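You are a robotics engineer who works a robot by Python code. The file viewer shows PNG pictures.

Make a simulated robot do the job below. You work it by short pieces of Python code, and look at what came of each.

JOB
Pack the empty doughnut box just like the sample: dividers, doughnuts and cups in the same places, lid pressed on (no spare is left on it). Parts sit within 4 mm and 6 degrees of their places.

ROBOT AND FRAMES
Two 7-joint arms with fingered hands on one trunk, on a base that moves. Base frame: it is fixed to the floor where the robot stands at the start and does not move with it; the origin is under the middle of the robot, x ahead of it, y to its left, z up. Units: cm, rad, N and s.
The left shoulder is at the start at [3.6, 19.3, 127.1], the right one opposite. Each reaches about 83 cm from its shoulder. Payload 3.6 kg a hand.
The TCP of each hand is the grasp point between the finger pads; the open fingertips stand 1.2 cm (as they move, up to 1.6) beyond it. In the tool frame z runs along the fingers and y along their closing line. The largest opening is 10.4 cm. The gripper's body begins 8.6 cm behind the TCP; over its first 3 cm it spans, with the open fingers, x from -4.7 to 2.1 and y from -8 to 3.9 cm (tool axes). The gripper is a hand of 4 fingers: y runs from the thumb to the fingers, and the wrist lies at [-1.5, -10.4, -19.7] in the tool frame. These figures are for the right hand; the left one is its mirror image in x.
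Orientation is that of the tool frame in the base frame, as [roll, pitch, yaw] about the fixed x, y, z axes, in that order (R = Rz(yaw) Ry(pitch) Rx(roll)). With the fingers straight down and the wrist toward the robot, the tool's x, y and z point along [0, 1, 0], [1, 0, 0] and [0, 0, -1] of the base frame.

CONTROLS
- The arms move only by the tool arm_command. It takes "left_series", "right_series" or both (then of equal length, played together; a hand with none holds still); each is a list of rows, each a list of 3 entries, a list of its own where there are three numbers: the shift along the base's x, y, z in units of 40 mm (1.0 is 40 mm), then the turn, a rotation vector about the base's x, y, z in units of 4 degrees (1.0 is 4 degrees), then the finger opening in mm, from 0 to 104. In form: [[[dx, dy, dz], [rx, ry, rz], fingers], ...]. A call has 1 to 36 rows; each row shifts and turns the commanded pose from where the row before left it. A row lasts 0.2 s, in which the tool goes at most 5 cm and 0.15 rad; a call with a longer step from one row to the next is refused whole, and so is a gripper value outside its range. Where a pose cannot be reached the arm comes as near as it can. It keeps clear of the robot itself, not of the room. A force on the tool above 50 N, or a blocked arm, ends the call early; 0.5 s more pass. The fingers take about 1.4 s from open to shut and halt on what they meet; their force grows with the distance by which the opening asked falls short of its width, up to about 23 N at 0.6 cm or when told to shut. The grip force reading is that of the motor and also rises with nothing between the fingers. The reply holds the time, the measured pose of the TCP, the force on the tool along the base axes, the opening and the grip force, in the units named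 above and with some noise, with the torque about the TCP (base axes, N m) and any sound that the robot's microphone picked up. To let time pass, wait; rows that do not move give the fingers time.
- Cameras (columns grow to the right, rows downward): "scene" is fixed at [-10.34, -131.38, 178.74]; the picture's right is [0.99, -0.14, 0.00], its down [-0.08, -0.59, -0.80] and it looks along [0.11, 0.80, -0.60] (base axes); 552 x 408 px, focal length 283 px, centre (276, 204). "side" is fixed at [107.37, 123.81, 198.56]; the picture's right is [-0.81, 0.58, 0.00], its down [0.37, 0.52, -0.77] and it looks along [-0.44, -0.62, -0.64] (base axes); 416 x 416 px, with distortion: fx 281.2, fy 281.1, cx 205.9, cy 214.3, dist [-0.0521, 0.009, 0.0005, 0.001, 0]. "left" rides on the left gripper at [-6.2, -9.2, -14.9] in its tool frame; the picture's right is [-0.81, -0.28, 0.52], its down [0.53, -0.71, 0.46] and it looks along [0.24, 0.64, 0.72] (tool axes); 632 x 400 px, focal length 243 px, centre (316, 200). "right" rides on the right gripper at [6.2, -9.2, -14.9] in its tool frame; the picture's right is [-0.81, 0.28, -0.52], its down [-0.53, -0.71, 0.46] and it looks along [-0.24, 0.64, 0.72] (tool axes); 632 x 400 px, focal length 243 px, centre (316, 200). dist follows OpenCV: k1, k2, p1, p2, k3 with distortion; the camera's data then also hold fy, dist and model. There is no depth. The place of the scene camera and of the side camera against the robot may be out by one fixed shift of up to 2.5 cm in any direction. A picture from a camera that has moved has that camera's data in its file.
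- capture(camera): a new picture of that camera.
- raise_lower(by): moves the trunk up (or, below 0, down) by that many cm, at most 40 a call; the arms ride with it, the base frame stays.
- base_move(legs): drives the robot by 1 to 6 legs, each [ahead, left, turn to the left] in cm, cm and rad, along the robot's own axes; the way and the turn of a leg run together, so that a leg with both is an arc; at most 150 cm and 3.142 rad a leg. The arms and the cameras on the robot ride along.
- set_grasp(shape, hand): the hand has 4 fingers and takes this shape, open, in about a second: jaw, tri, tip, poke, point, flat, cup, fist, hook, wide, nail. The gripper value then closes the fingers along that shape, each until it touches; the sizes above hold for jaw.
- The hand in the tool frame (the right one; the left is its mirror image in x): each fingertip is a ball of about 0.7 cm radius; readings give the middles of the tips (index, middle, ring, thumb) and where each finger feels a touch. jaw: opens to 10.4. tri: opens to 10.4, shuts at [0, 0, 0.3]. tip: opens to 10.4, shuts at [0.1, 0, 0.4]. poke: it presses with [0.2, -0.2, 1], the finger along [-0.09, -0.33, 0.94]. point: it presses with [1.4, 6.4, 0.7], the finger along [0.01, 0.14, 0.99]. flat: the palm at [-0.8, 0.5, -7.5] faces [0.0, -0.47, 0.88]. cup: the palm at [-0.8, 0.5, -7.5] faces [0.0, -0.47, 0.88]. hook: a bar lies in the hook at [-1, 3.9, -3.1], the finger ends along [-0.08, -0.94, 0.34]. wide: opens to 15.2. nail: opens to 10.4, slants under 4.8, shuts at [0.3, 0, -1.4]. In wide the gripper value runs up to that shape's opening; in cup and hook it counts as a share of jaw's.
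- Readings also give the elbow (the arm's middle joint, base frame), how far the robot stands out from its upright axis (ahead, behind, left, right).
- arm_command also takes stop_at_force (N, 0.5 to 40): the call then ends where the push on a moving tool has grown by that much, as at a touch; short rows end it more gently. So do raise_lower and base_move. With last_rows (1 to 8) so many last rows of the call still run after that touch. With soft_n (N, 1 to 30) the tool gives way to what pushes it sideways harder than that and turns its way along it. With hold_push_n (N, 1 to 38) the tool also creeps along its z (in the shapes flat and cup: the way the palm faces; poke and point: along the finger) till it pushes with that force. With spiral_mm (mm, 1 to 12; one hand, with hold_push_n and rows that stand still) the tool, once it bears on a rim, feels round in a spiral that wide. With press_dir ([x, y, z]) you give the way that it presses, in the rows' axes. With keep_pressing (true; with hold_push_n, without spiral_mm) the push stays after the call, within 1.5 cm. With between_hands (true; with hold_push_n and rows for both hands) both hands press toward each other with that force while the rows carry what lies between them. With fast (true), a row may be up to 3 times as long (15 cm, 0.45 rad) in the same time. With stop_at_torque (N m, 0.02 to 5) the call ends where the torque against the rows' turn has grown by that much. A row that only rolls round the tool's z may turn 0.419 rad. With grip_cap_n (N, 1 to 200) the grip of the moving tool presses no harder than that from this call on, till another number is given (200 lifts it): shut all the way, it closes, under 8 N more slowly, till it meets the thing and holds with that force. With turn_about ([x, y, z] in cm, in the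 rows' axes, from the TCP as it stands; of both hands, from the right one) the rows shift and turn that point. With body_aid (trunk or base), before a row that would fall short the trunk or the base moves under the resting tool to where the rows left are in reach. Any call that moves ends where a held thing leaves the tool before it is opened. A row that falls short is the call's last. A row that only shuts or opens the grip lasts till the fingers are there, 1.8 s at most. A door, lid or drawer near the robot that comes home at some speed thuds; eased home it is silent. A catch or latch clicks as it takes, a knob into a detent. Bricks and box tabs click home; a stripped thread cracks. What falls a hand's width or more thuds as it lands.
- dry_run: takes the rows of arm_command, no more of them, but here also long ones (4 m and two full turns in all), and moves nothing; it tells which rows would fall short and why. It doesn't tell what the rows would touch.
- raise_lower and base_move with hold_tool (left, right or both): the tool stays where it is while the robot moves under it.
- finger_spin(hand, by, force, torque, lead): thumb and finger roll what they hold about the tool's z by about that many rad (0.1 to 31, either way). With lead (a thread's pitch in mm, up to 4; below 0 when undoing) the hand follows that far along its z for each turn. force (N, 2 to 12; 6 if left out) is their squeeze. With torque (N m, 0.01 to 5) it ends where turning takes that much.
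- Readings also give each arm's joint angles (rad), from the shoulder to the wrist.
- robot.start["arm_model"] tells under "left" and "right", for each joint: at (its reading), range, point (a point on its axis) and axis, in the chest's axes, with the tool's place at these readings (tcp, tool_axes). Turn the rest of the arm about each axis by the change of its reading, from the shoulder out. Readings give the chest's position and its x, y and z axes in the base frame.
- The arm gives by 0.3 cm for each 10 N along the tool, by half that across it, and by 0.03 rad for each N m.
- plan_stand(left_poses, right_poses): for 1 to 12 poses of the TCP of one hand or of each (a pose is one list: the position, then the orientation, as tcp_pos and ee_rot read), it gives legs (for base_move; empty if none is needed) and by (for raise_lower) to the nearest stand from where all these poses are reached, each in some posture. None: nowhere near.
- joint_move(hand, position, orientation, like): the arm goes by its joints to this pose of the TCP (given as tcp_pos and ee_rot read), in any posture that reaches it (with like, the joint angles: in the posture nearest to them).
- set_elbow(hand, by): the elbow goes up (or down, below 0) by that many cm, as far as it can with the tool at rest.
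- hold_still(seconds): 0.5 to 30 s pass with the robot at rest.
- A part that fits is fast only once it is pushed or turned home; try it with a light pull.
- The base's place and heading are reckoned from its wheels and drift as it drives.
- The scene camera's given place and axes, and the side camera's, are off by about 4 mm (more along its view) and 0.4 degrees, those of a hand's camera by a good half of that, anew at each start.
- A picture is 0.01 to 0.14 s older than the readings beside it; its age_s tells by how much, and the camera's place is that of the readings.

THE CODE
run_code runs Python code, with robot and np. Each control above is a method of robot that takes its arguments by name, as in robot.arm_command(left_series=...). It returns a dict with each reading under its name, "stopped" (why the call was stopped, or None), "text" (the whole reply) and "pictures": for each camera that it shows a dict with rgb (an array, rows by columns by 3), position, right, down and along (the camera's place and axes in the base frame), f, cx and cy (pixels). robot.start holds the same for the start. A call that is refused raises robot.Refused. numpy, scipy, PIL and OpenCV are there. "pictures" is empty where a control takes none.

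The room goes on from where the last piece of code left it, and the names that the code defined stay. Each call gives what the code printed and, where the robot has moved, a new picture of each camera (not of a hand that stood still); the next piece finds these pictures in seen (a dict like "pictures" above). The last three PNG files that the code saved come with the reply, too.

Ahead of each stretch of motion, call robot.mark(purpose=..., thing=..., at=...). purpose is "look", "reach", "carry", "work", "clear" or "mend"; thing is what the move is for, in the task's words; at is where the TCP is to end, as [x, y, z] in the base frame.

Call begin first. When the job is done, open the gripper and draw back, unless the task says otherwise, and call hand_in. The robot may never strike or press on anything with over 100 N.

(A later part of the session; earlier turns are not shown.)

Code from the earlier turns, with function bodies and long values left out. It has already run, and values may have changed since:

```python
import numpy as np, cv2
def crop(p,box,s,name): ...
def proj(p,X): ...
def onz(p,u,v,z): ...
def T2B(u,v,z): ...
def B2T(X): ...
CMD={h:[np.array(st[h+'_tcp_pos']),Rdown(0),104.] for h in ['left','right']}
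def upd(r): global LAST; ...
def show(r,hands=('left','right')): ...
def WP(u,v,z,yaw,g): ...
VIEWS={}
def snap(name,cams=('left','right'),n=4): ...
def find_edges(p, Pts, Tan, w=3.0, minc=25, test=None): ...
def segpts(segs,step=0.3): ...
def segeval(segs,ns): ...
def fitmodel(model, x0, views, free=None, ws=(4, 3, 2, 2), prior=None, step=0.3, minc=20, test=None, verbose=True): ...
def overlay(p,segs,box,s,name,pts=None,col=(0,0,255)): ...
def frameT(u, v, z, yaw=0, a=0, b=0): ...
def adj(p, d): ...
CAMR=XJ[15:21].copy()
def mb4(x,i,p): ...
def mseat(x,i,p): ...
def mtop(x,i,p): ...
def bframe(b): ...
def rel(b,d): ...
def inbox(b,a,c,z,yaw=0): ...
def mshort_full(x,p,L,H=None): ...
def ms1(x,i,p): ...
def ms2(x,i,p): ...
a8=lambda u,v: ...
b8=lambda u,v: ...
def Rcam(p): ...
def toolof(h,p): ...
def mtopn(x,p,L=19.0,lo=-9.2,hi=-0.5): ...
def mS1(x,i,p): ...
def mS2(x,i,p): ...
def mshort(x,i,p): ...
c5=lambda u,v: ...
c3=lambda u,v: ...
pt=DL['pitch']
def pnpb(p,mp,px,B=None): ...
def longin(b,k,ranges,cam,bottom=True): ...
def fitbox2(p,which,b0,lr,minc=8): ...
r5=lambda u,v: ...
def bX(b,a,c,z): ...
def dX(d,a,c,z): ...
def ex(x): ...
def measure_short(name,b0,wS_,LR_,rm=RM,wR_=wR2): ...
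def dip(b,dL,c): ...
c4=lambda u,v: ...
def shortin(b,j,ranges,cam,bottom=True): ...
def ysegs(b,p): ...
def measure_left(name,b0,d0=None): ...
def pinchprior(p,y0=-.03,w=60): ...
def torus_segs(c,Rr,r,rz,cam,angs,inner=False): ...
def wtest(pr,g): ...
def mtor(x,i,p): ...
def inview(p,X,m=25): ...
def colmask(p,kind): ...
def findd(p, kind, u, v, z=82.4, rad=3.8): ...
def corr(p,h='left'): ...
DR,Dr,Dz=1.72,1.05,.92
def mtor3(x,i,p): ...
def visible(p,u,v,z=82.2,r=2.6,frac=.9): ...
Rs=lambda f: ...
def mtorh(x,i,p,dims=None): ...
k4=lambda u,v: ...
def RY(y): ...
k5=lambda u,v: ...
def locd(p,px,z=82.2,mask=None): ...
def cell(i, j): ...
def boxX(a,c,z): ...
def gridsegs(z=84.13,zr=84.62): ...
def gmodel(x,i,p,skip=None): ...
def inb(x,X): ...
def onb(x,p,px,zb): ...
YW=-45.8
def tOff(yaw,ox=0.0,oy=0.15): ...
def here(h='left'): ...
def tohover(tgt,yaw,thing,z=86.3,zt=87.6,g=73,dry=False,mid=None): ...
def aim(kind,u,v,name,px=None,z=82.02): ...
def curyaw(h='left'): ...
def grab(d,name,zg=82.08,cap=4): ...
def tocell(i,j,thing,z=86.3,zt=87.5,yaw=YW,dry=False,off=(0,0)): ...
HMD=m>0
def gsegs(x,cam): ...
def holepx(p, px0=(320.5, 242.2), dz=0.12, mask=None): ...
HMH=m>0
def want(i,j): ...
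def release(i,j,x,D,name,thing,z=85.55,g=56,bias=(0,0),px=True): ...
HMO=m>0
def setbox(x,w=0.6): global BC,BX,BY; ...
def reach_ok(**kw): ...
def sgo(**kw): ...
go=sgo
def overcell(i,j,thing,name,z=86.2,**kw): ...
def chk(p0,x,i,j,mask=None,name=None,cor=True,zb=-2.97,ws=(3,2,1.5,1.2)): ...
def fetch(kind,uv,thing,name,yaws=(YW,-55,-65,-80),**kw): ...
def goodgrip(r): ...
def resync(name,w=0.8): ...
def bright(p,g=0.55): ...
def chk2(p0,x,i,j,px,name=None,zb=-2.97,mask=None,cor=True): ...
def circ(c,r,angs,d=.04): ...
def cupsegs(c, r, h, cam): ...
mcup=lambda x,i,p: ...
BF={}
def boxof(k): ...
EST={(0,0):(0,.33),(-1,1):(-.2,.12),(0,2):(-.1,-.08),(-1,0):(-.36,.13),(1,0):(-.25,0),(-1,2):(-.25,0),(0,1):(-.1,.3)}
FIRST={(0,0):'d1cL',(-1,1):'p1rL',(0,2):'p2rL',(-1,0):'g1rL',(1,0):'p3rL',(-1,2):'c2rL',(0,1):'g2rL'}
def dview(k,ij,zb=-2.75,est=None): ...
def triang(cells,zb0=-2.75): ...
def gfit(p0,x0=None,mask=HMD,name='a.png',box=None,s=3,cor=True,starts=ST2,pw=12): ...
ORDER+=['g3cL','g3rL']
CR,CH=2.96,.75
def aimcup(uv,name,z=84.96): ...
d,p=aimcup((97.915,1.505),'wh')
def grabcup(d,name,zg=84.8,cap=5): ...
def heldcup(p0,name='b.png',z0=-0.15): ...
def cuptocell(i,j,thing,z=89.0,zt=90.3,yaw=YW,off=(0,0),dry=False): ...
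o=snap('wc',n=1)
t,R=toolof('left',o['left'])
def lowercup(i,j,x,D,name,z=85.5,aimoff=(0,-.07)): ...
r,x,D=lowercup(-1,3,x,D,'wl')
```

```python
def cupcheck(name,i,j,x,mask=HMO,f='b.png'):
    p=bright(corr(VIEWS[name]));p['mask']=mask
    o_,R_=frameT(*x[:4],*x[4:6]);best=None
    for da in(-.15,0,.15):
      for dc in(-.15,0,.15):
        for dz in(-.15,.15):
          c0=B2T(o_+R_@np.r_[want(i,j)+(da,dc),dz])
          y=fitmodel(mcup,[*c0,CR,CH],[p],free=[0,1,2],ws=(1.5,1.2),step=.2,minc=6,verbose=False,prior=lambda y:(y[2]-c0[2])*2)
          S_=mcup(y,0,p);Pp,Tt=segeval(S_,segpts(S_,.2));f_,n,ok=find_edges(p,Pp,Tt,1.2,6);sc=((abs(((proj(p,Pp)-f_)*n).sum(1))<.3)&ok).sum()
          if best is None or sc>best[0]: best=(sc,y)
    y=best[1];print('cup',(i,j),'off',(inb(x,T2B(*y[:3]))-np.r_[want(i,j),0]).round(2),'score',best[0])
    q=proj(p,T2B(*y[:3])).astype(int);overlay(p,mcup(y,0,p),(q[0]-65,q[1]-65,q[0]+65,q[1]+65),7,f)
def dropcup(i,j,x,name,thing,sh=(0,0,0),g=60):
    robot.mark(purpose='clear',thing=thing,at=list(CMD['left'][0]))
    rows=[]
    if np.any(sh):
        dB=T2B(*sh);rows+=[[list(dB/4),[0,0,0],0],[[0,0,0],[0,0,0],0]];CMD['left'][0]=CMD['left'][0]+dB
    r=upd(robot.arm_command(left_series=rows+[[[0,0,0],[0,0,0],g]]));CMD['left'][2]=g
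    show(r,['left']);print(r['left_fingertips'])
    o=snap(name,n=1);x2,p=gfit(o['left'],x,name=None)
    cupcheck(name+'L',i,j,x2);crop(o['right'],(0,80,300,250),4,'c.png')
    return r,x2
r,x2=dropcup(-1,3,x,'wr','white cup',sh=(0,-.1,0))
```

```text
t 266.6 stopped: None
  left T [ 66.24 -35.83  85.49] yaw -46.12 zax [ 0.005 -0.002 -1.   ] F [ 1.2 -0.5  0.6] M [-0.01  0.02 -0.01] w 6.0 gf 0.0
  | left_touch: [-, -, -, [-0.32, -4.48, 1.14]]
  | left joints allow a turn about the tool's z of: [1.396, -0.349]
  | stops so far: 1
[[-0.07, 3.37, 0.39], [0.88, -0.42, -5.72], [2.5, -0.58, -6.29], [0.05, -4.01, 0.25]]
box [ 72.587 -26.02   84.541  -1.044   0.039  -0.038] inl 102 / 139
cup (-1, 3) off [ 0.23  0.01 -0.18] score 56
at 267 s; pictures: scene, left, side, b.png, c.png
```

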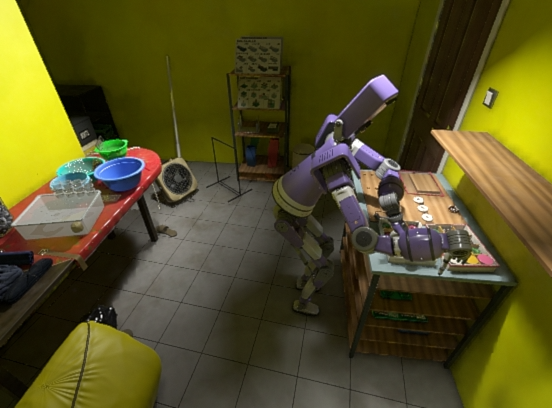

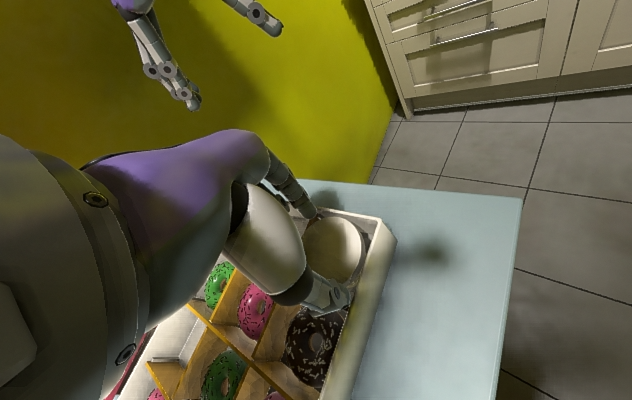

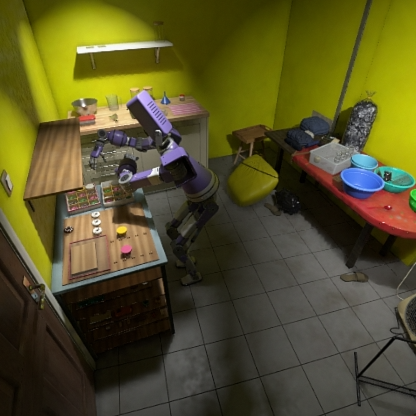

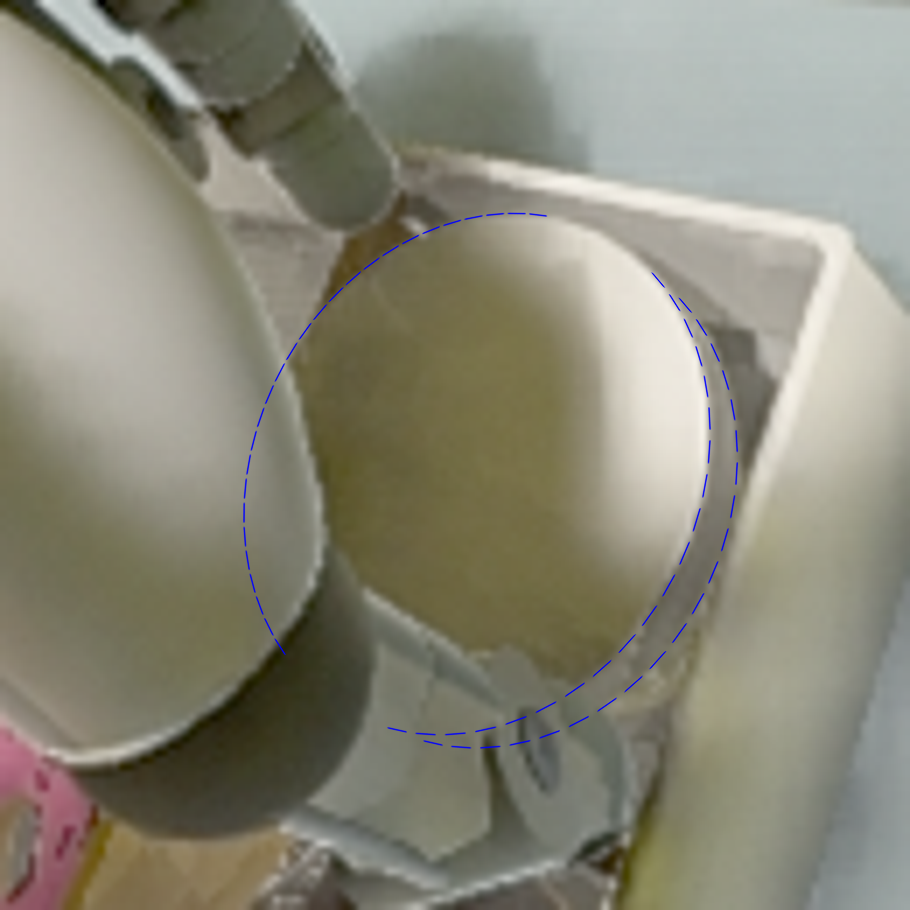

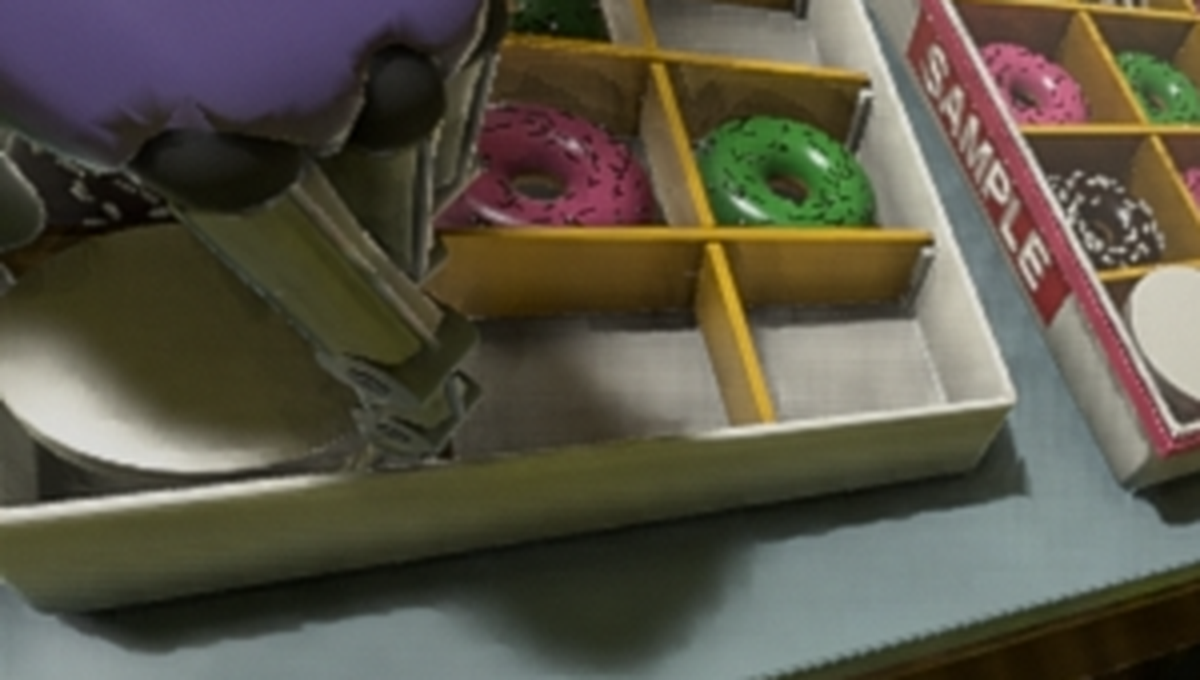

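```python
setbox((x+x2)/2,.3)
d,p=fetch('c',(106.05,2.3),'chocolate doughnut','c3h',yaws=(-22,-15),zt=87.8)
o=snap('m2',('right',),n=1);crop(o['right'],(0,0,330,250),4,'c.png')
```

```text
t 271.7 stopped: None
  left T [106.03   2.48  85.83] yaw -21.89 zax [-0.001 -0.002 -1.   ] F [ 0.  -0.5 -0.6] M [-0.   -0.03  0.  ] w 7.48 gf 0.0
  | left joints allow a turn about the tool's z of: [0.0, -0.873]
  | stops so far: 1
n 70 med|r| 0.703 inl 0.5 sd [0.012 0.01 ]
start [104.87   4.05] fit [104.9    4.08] tcp by cam [105.9    2.23  85.71] cmd [105.91   2.36  85.8 ]
at 272 s; pictures: scene, left, side, a.png, c.png
```

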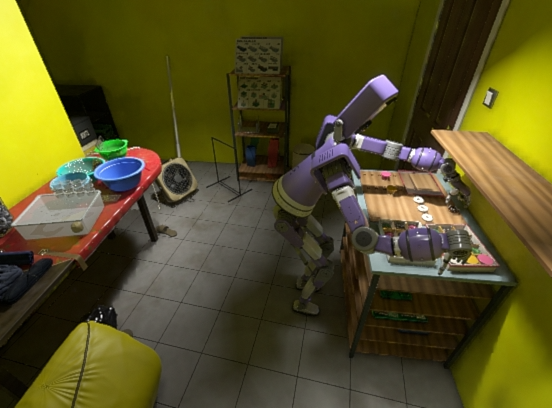

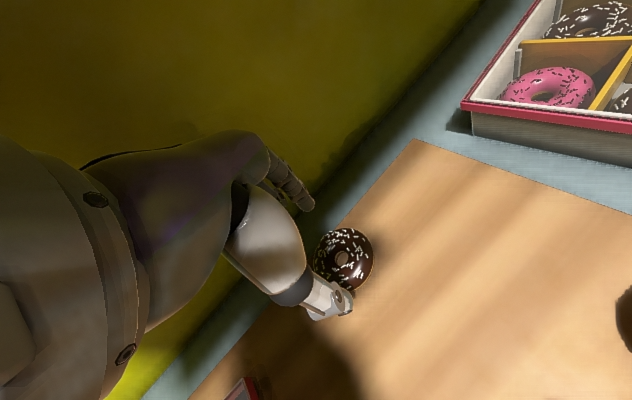

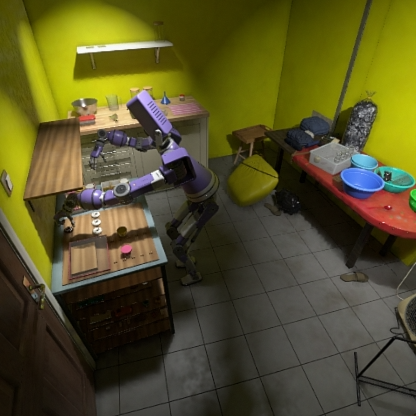

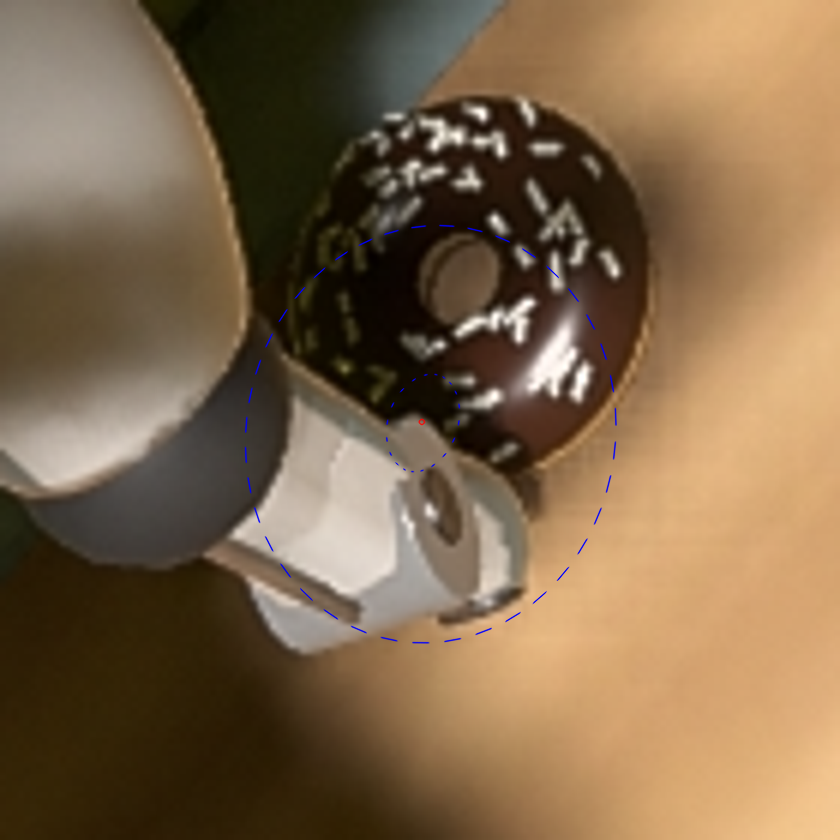

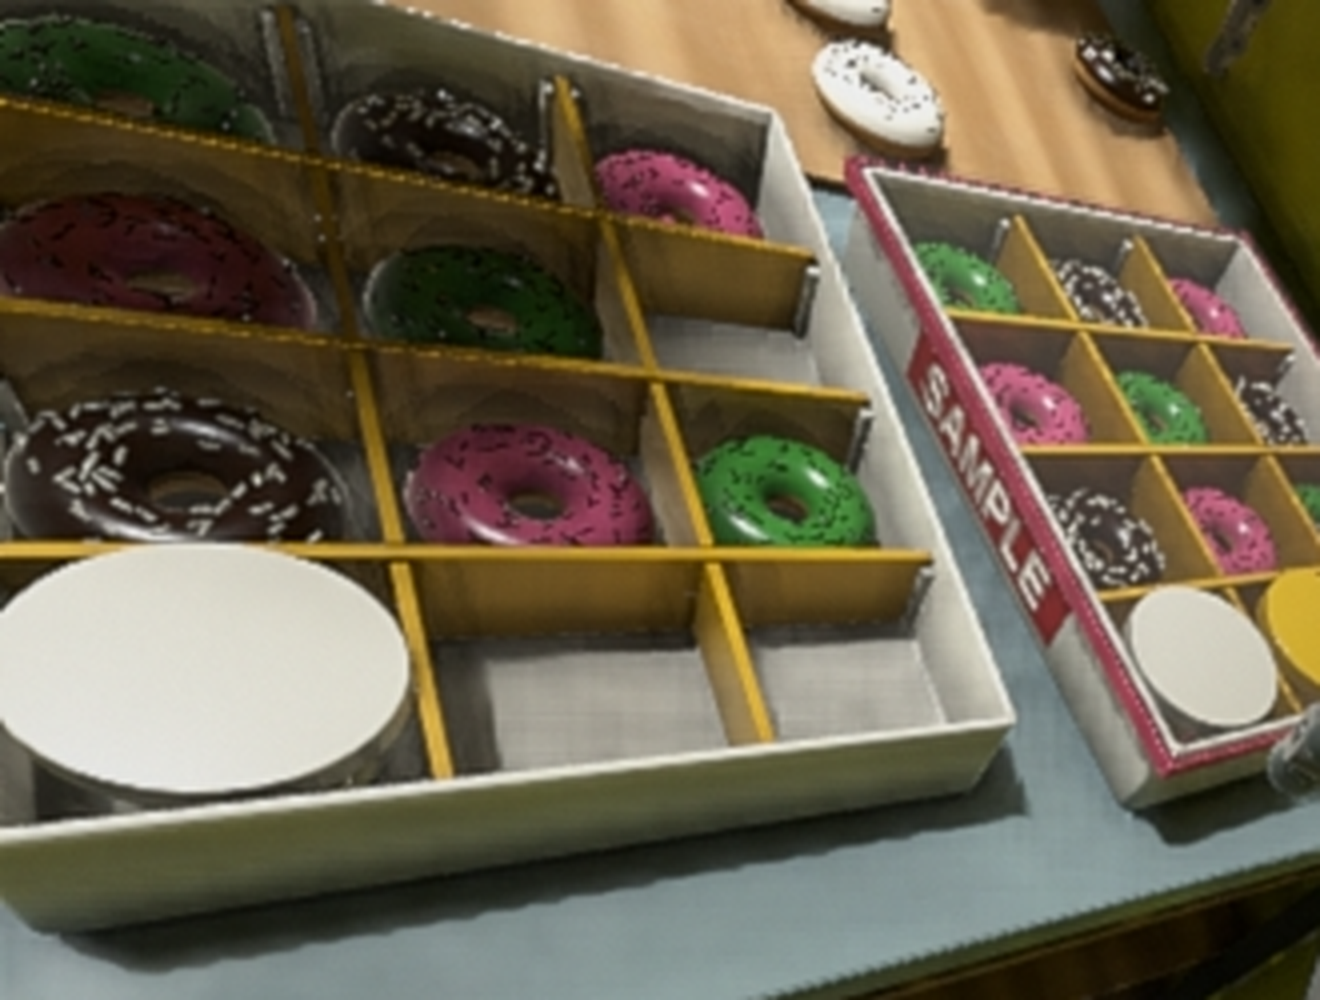

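```python
d,p=aim('c',106,2.3,'c3h',px=(342,258))
pr=adj(VIEWS['m2R'],CAMR)
xr,pr=gfit(pr,mask=None,cor=False,name='b.png',box=(0,0,280,220),s=4,starts=[(a,b_,c) for a in(-.3,0,.3) for b_ in(-.3,0,.3) for c in(-.2,.2)])
def circR(c,Rm,r,angs,d=.04): return [(c+r*(Rm@np.array([np.cos(a-d),np.sin(a-d),0])),c+r*(Rm@np.array([np.cos(a+d),np.sin(a+d),0]))) for a in angs]
def mtop(y,i,p):
    o_,R_=frameT(y[0],y[1],y[2],0,y[3],y[4]);return circR(o_,R_,CR,np.arange(0,6.28,.1))
def cupR(pr,xr,i,j,f='c.png'):
    o_,R_=frameT(*xr[:4],*xr[4:6]);c0=B2T(o_+R_@np.r_[want(i,j),-.1])
    y=fitmodel(mtop,[*c0,0,0],[pr],free=[0,1],ws=(4,3,2),step=.2,minc=12,verbose=False)
    y=fitmodel(mtop,y,[pr],free=[0,1,2],ws=(2,1.5,1.2),step=.2,minc=12);print('level fit',(inb(xr,T2B(*y[:3]))-np.r_[want(i,j),0]).round(2))
    y=fitmodel(mtop,y,[pr],ws=(1.5,1.2),step=.2,minc=12);print('tilt fit',(inb(xr,T2B(*y[:3]))-np.r_[want(i,j),0]).round(2),y[3:].round(1))
    q=proj(pr,T2B(*y[:3])).astype(int);overlay(pr,mtop(y,0,pr),(q[0]-65,q[1]-50,q[0]+65,q[1]+50),7,f)
cupR(pr,xr,-1,3)
```

```text
n 116 med|r| 0.269 inl 0.83 sd [0.007 0.007]
start [105.9    2.25] fit [105.89   2.28] tcp by cam [105.9    2.23  85.71] cmd [105.91   2.36  85.8 ]
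box [ 72.576 -26.102  84.822  -1.113  -0.082  -0.005] inl 272 / 406
n 105 med|r| 0.156 inl 0.96 sd [0.006 0.019 0.031]
level fit [ 0.08  0.17 -0.23]
n 105 med|r| 0.093 inl 0.98 sd [0.006 0.032 0.048 0.31  0.242]
tilt fit [ 0.07  0.24 -0.33] [ 0.9 -0.5]
at 272 s; pictures: a.png, b.png, c.png
```

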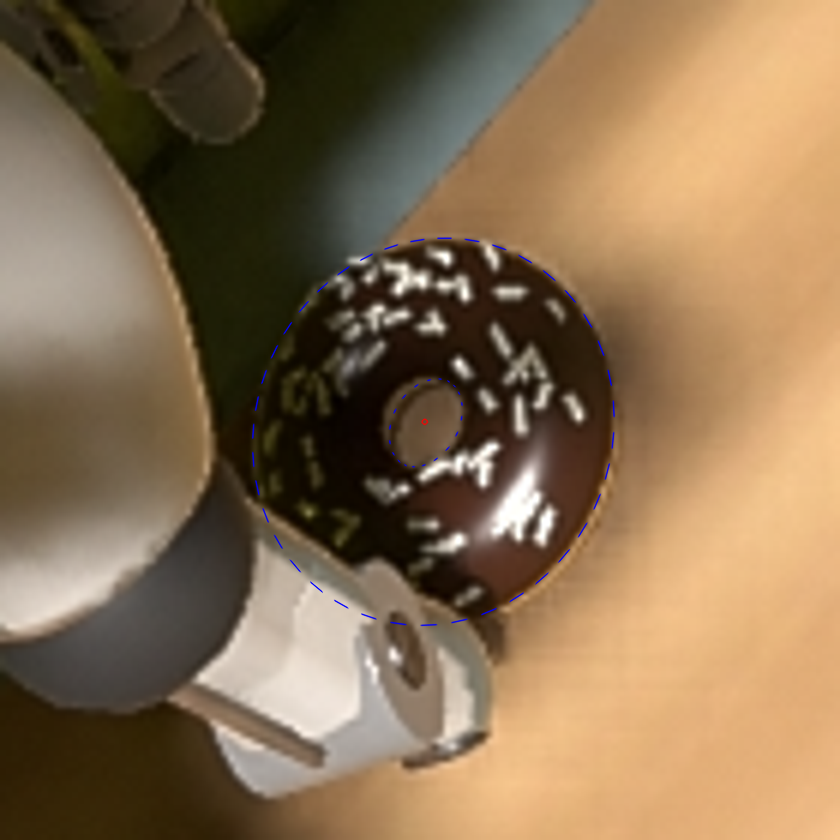

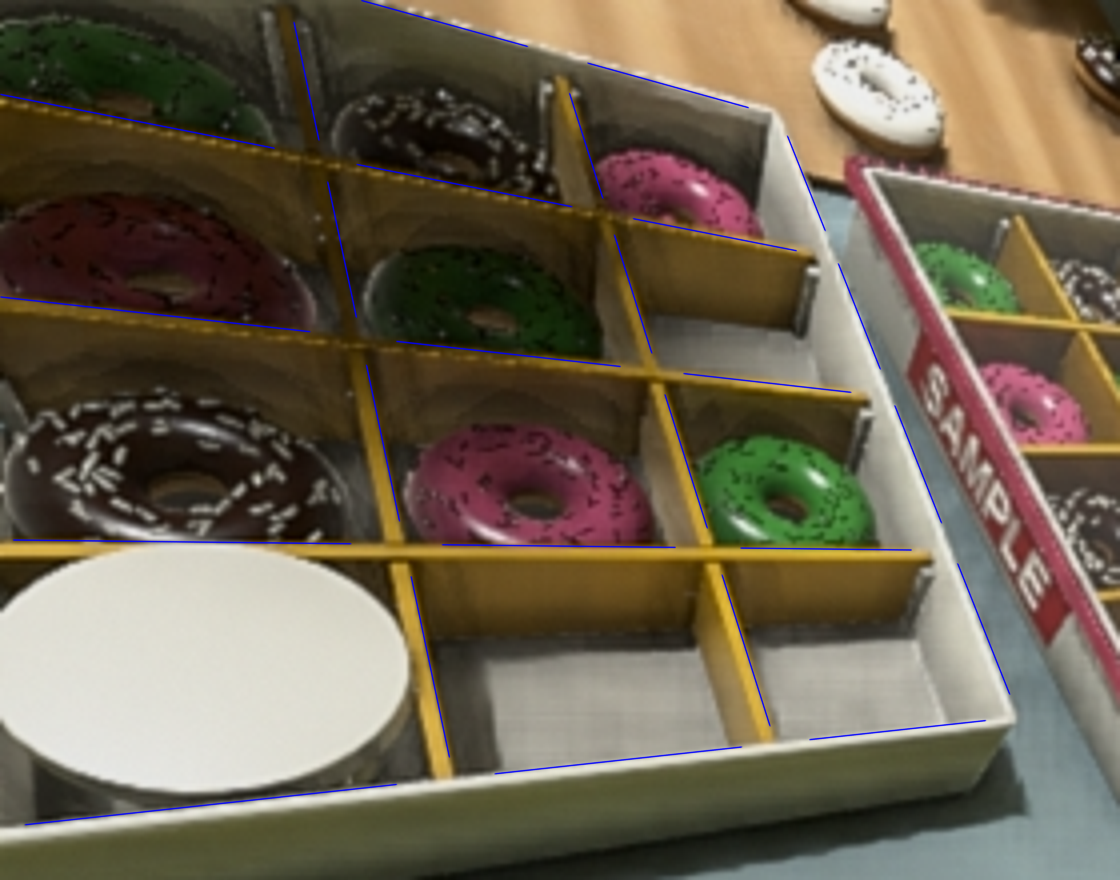

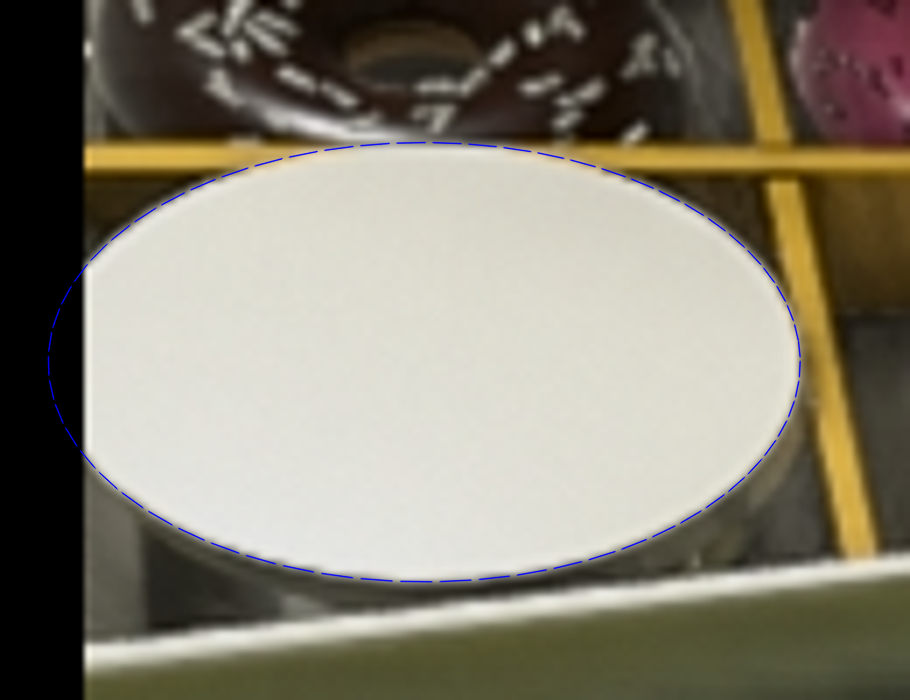

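```python
resync('c3h')
r=grab(d,'c3h',zg=82.1)
if goodgrip(r): x,D=overcell(1,1,'chocolate doughnut','c3c',z=86.3,off=(.2,-.1),zt=87.8)
```

```text
resync [ 0.06 -0.   -0.03]
target [105.81   2.46]
t 273.9 stopped: None
  left T [105.86   2.43  82.1 ] yaw -21.89 zax [-0.001 -0.002 -1.   ] F [ 0.5  0.2 -1.3] M [-0.    0.01  0.04] w 7.48 gf 0.0
  | left joints allow a turn about the tool's z of: [0.0, -0.698]
  | stops so far: 1
t 275.8 stopped: None
  left T [105.85   2.44  82.11] yaw -21.89 zax [-0.001 -0.001 -1.   ] F [ 0.8 -0.1  0.7] M [ 0.03 -0.03  0.02] w 4.81 gf 4.4
  | left_touch: [[0.0, 2.49, 0.38], -, -, [0.01, -2.88, 0.24]]
  | left joints allow a turn about the tool's z of: [0.0, -0.698]
  | stops so far: 1
[[0.02, 2.96, 0.4], [0.88, -0.35, -5.25], [2.5, -0.73, -6.02], [-0.06, -3.45, 0.25]]
good grip
t 280.2 stopped: None
  left T [ 79.31 -22.75  86.34] yaw -45.78 zax [ 0.001  0.002 -1.   ] F [0.2 0.3 0.4] M [0.01 0.02 0.03] w 4.92 gf 4.0
  | left_touch: [[0.01, 2.46, 0.37], -, -, [0.0, -2.82, 0.27]]
  | left joints allow a turn about the tool's z of: [1.571, -1.571]
  | stops so far: 1
[[0.02, 2.96, 0.4], [0.93, -0.29, -5.55], [2.5, -0.52, -6.14], [-0.06, -3.45, 0.25]]
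box [ 72.804 -26.061  84.671  -0.899   0.248   0.063] inl 256 / 323
held doughnut, tool [-0.04 -0.04  0.12] px [322.  244.6]
doughnut off [-0.03 -0.  ] tcp off [ 0.03 -0.    1.63]
at 280 s; pictures: scene, left, side, a.png
```

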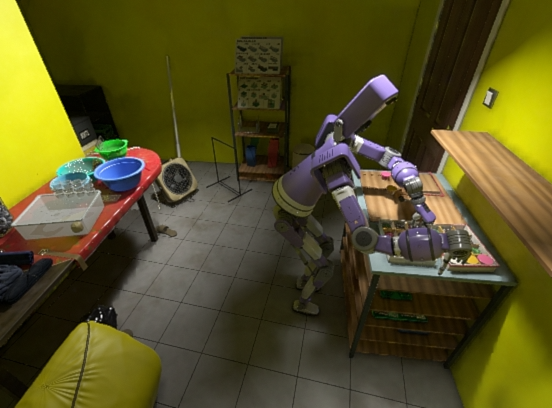

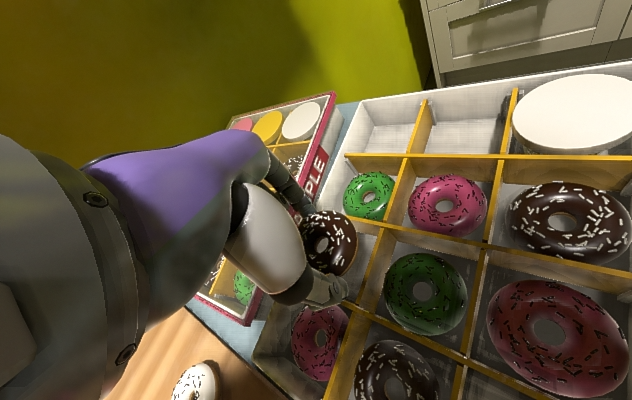

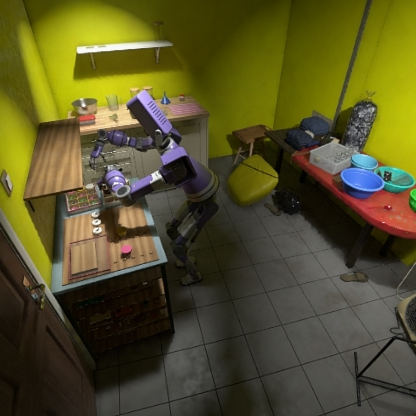

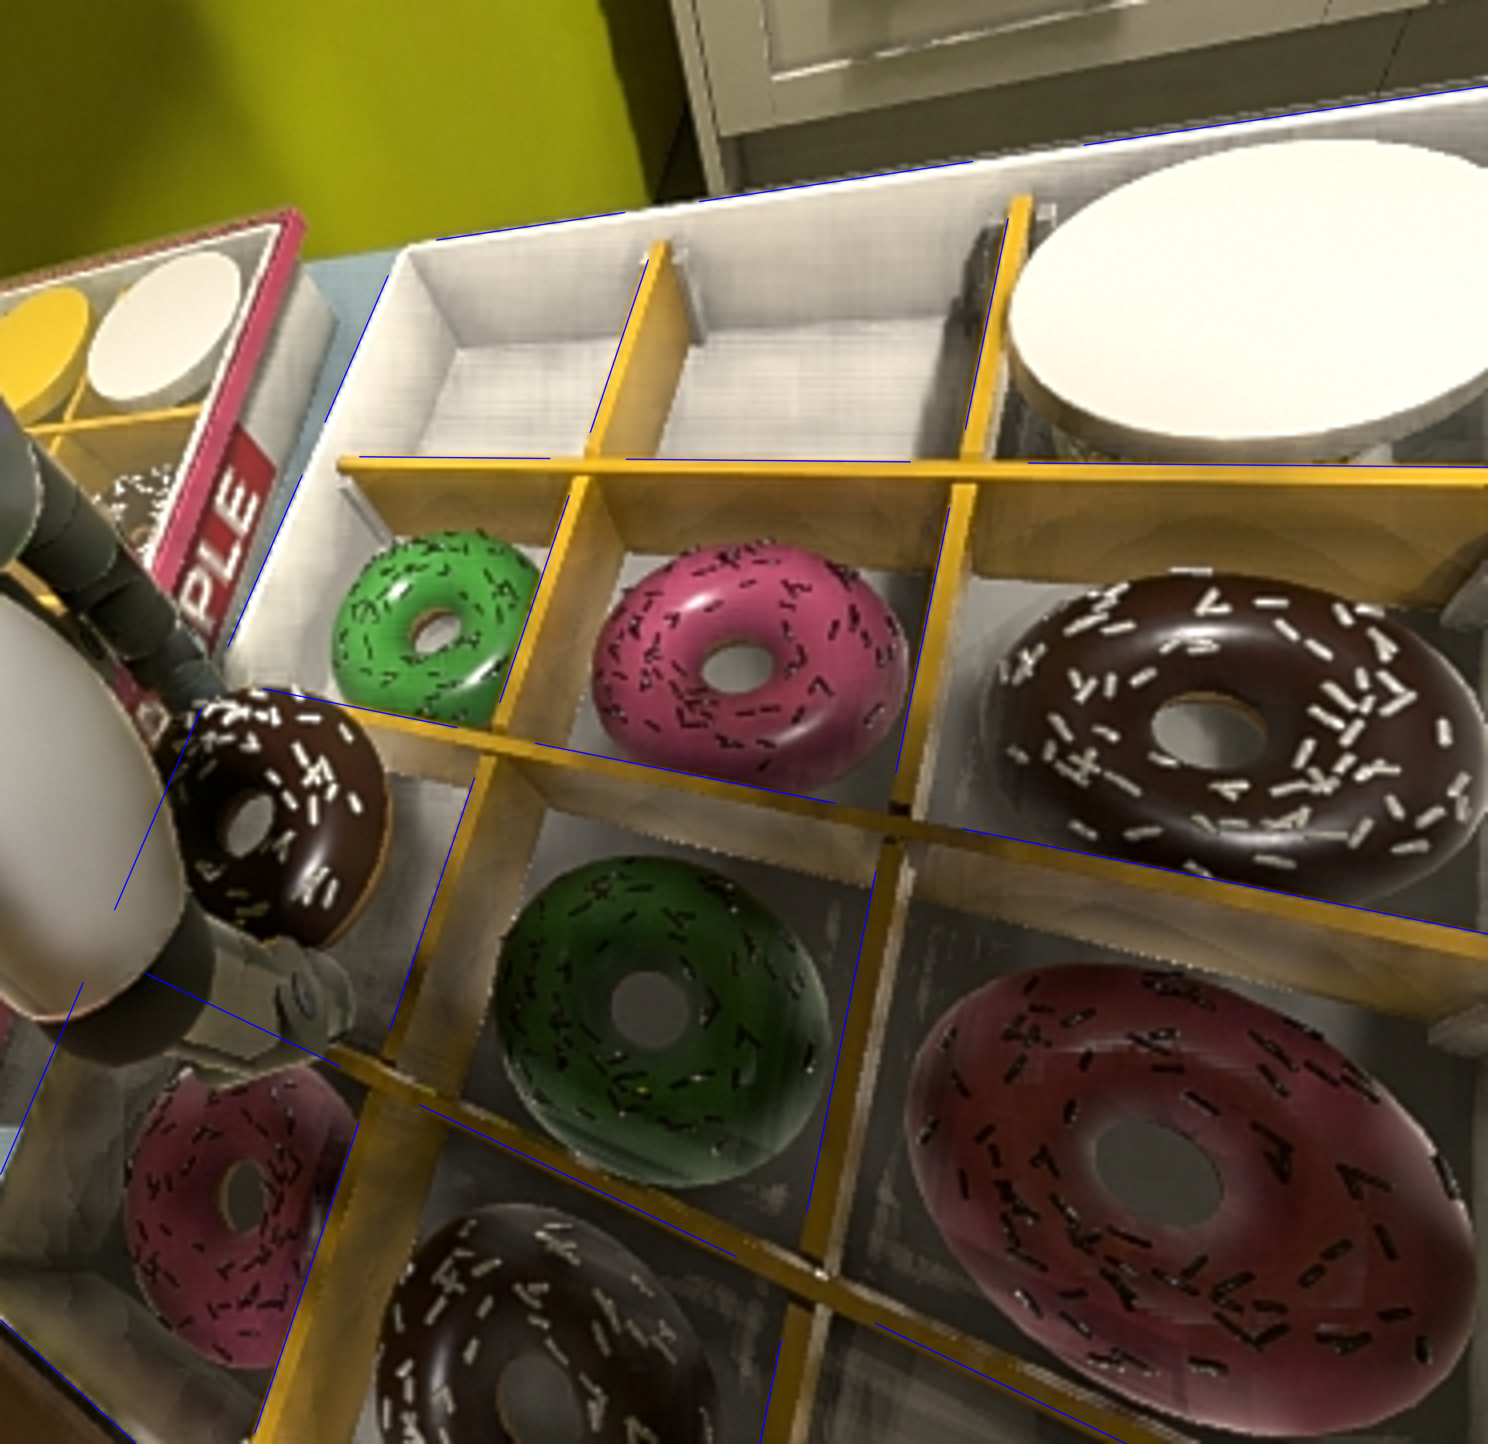

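```python
r,x2=release(1,1,x,D,'c3r','chocolate doughnut',z=85.65,bias=(.22,-.22))
ORDER+=['wcL','wlL','wrL','c3cL','c3rL'];FIRST[(1,1)]='c3rL';EST[(1,1)]=(0,0)
BF.clear()
cells=list(EST);s,obs=triang(cells,-2.83)
print('zb',-2.83+s[-1])
for m_,ij in enumerate(cells):
    oo=np.array([o_[2] for o_ in obs if o_[0]==ij]);print(ij,s[2*m_:2*m_+2].round(2),'n',len(oo),'sd',oo.std(0).round(2));EST[ij]=tuple(s[2*m_:2*m_+2])
```

```text
shift [ 0.25 -0.22]
t 282.5 stopped: None
  left T [ 79.63 -23.11  85.78] yaw -45.78 zax [ 0.001  0.002 -1.   ] F [-0.8  0.1 -0.4] M [-0.02 -0.01 -0.02] w 5.63 gf 0.1
  | left joints allow a turn about the tool's z of: [1.571, -1.571]
  | stops so far: 1
[[0.04, 3.4, 0.47], [0.98, -0.35, -4.98], [2.48, -0.58, -5.83], [-0.05, -3.78, 0.27]]
box [ 72.764 -25.971  84.708  -0.963   0.245   0.147] inl 243 / 310
landed offset [0.29 0.01]
zb -2.810413755285639
(0, 0) [-0.01  0.29] n 9 sd [0.03 0.04]
(-1, 1) [-0.18  0.16] n 12 sd [0.03 0.03]
(0, 2) [-0.09 -0.05] n 12 sd [0.02 0.07]
(-1, 0) [-0.34  0.11] n 4 sd [0.02 0.02]
(1, 0) [-0.26  0.03] n 4 sd [0.03 0.01]
(-1, 2) [-0.27  0.03] n 10 sd [0.02 0.02]
(0, 1) [-0.05  0.34] n 6 sd [0.07 0.07]
(1, 2) [-0.02  0.11] n 4 sd [0.07 0.04]
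(1, 1) [0.14 0.06] n 1 sd [0. 0.]
at 283 s; pictures: scene, left, side, a.png
```

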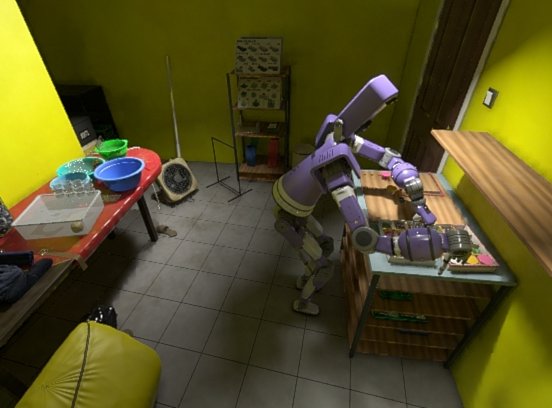

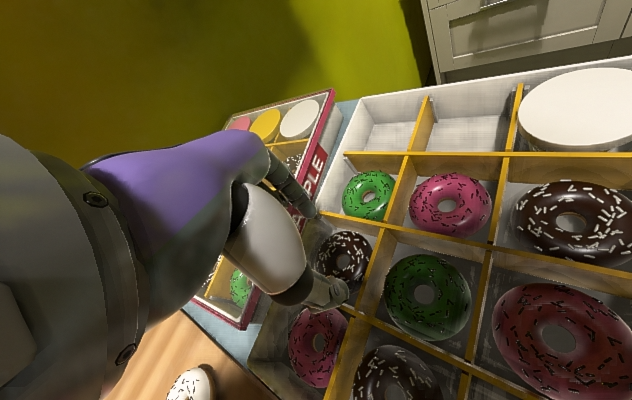

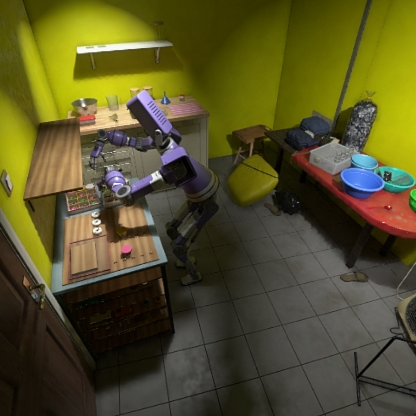

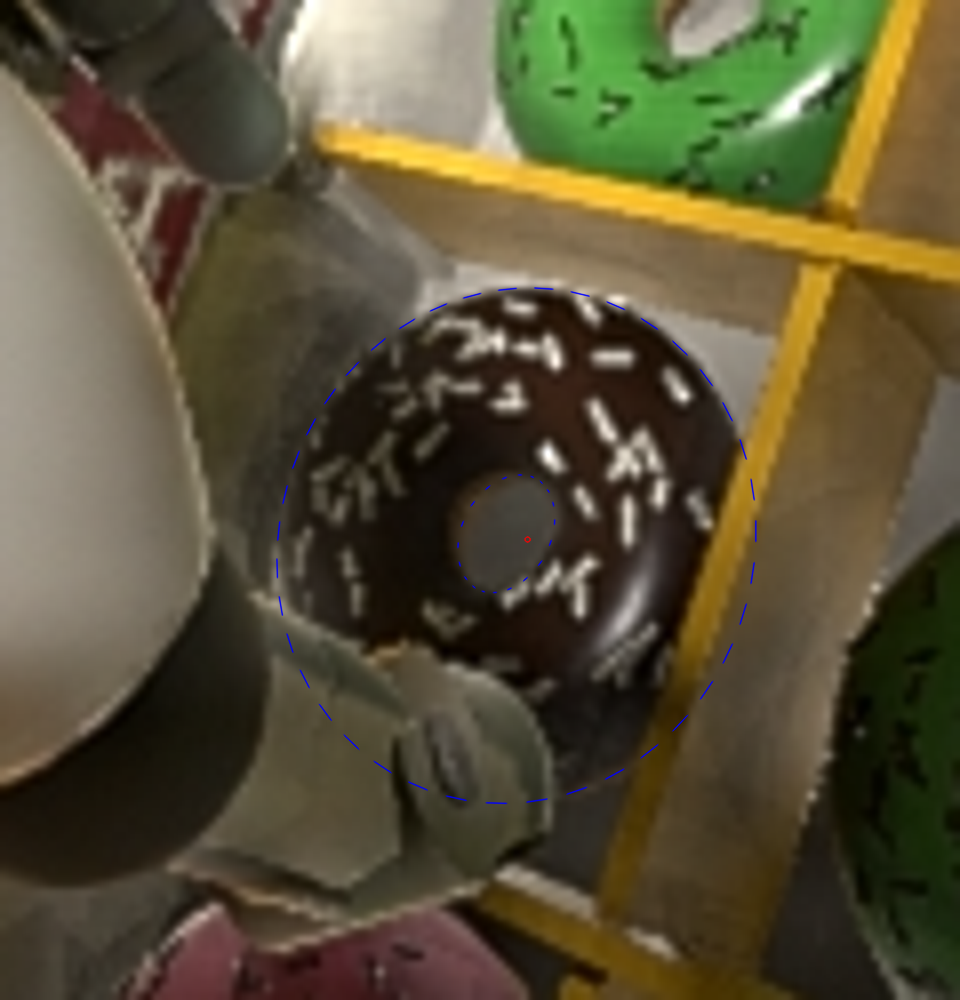

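```python
def dsegs(x,cam):
    o_,R_=frameT(*x[:4],*x[4:6]);X=lambda a,c,z:o_+R_@np.array([a,c,z]);cb=R_.T@(cam-o_)
    w,l=19.87/2,26.27/2;tw=.25;S=[]
    A=[-w+tw,-pt/2,pt/2,w-tw];C=[-l+tw,-pt,0,pt,l-tw]
    for a in(-pt/2,pt/2):
        aa=a+.12*np.sign(a-cb[0])
        for k in range(4): S.append((X(aa,C[k]+.8,-.5),X(aa,C[k+1]-.8,-.5)))
    for c in(-pt,0,pt):
        cc=c+.12*np.sign(c-cb[1])
        for k in range(3): S.append((X(A[k]+.8,cc,-.5),X(A[k+1]-.8,cc,-.5)))
    return S
pp=corr(VIEWS['g2hL'])
# crossings seen in this picture
for px in((415.5,124),(506,128),(449,67),(544,57)): print(B2T(onz(pp,*px,84.15)).round(2))
```

```text
[ 99.06 -20.16  84.15]
[ 92.7  -20.94  84.15]
[ 99.43 -26.7   84.15]
[ 92.99 -27.51  84.15]
at 283 s; pictures: none, as the robot has not moved
```

```python
xs0=np.array([96.2,-27.1,84.65,5,0,0])
for k,nm in(('g2hL','a.png'),('whL','b.png')):
    pp=corr(VIEWS[k]);pp['mask']=HMD
    best=None
    for da in(-.3,0,.3):
      for dc in(-.3,0,.3):
        for dy in(-1.5,0,1.5):
          xs=xs0+[da,dc,0,dy,0,0];mdl=lambda x,i,p:dsegs(x,p['position'])
          xs=fitmodel(mdl,xs,[pp],free=[0,1,3],ws=(3,2),minc=8,verbose=False)
          xs=fitmodel(mdl,xs,[pp],free=[0,1,2,3],ws=(1.5,1.2),minc=8,verbose=False)
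          S_=mdl(xs,0,pp);Pp,Tt=segeval(S_,segpts(S_));f,n,ok=find_edges(pp,Pp,Tt,1.2,6);sc=((abs(((proj(pp,Pp)-f)*n).sum(1))<.3)&ok).sum()
          if best is None or sc>best[0]: best=(sc,xs)
    xs=best[1];print(k,xs.round(2),best[0]);BF[k]=xs;segs=dsegs(xs,pp['position'])
    for ij in((-1,0),(0,0),(1,0),(-1,1),(0,1),(1,1),(0,2)):
        v=dview(k,ij,-2.82,est=(0,0))
        if v is not None:
            print(ij,(v[0][:2]-want(*ij)).round(2),v[1].round(2));o_,R_=frameT(*xs[:4]);segs+=mtorh([*B2T(o_+R_@v[0]),DR,Dr,Dz],0,pp)
    overlay(pp,segs,(310,0,632,260),4,nm)
```

```text
g2hL [ 95.77 -27.02  84.66   4.4    0.     0.  ] 208
(-1, 0) [-0.   -0.04] [-0.01 -0.54]
(0, 0) [ 0.06 -0.07] [ 0.33 -0.55]
(1, 0) [ 0.04 -0.06] [ 0.67 -0.54]
(-1, 1) [0.01 0.23] [-0.01 -0.87]
(0, 1) [0.01 0.06] [ 0.33 -0.88]
(1, 1) [-0.02  0.03] [ 0.66 -0.88]
whL [ 95.84 -27.03  84.7    4.56   0.     0.  ] 157
(-1, 0) [-0.02  0.1 ] [ 0.   -1.02]
(0, 0) [ 0.   -0.04] [ 0.32 -1.03]
(1, 0) [ 0.16 -0.2 ] [ 0.65 -1.04]
at 283 s; pictures: a.png, b.png
```

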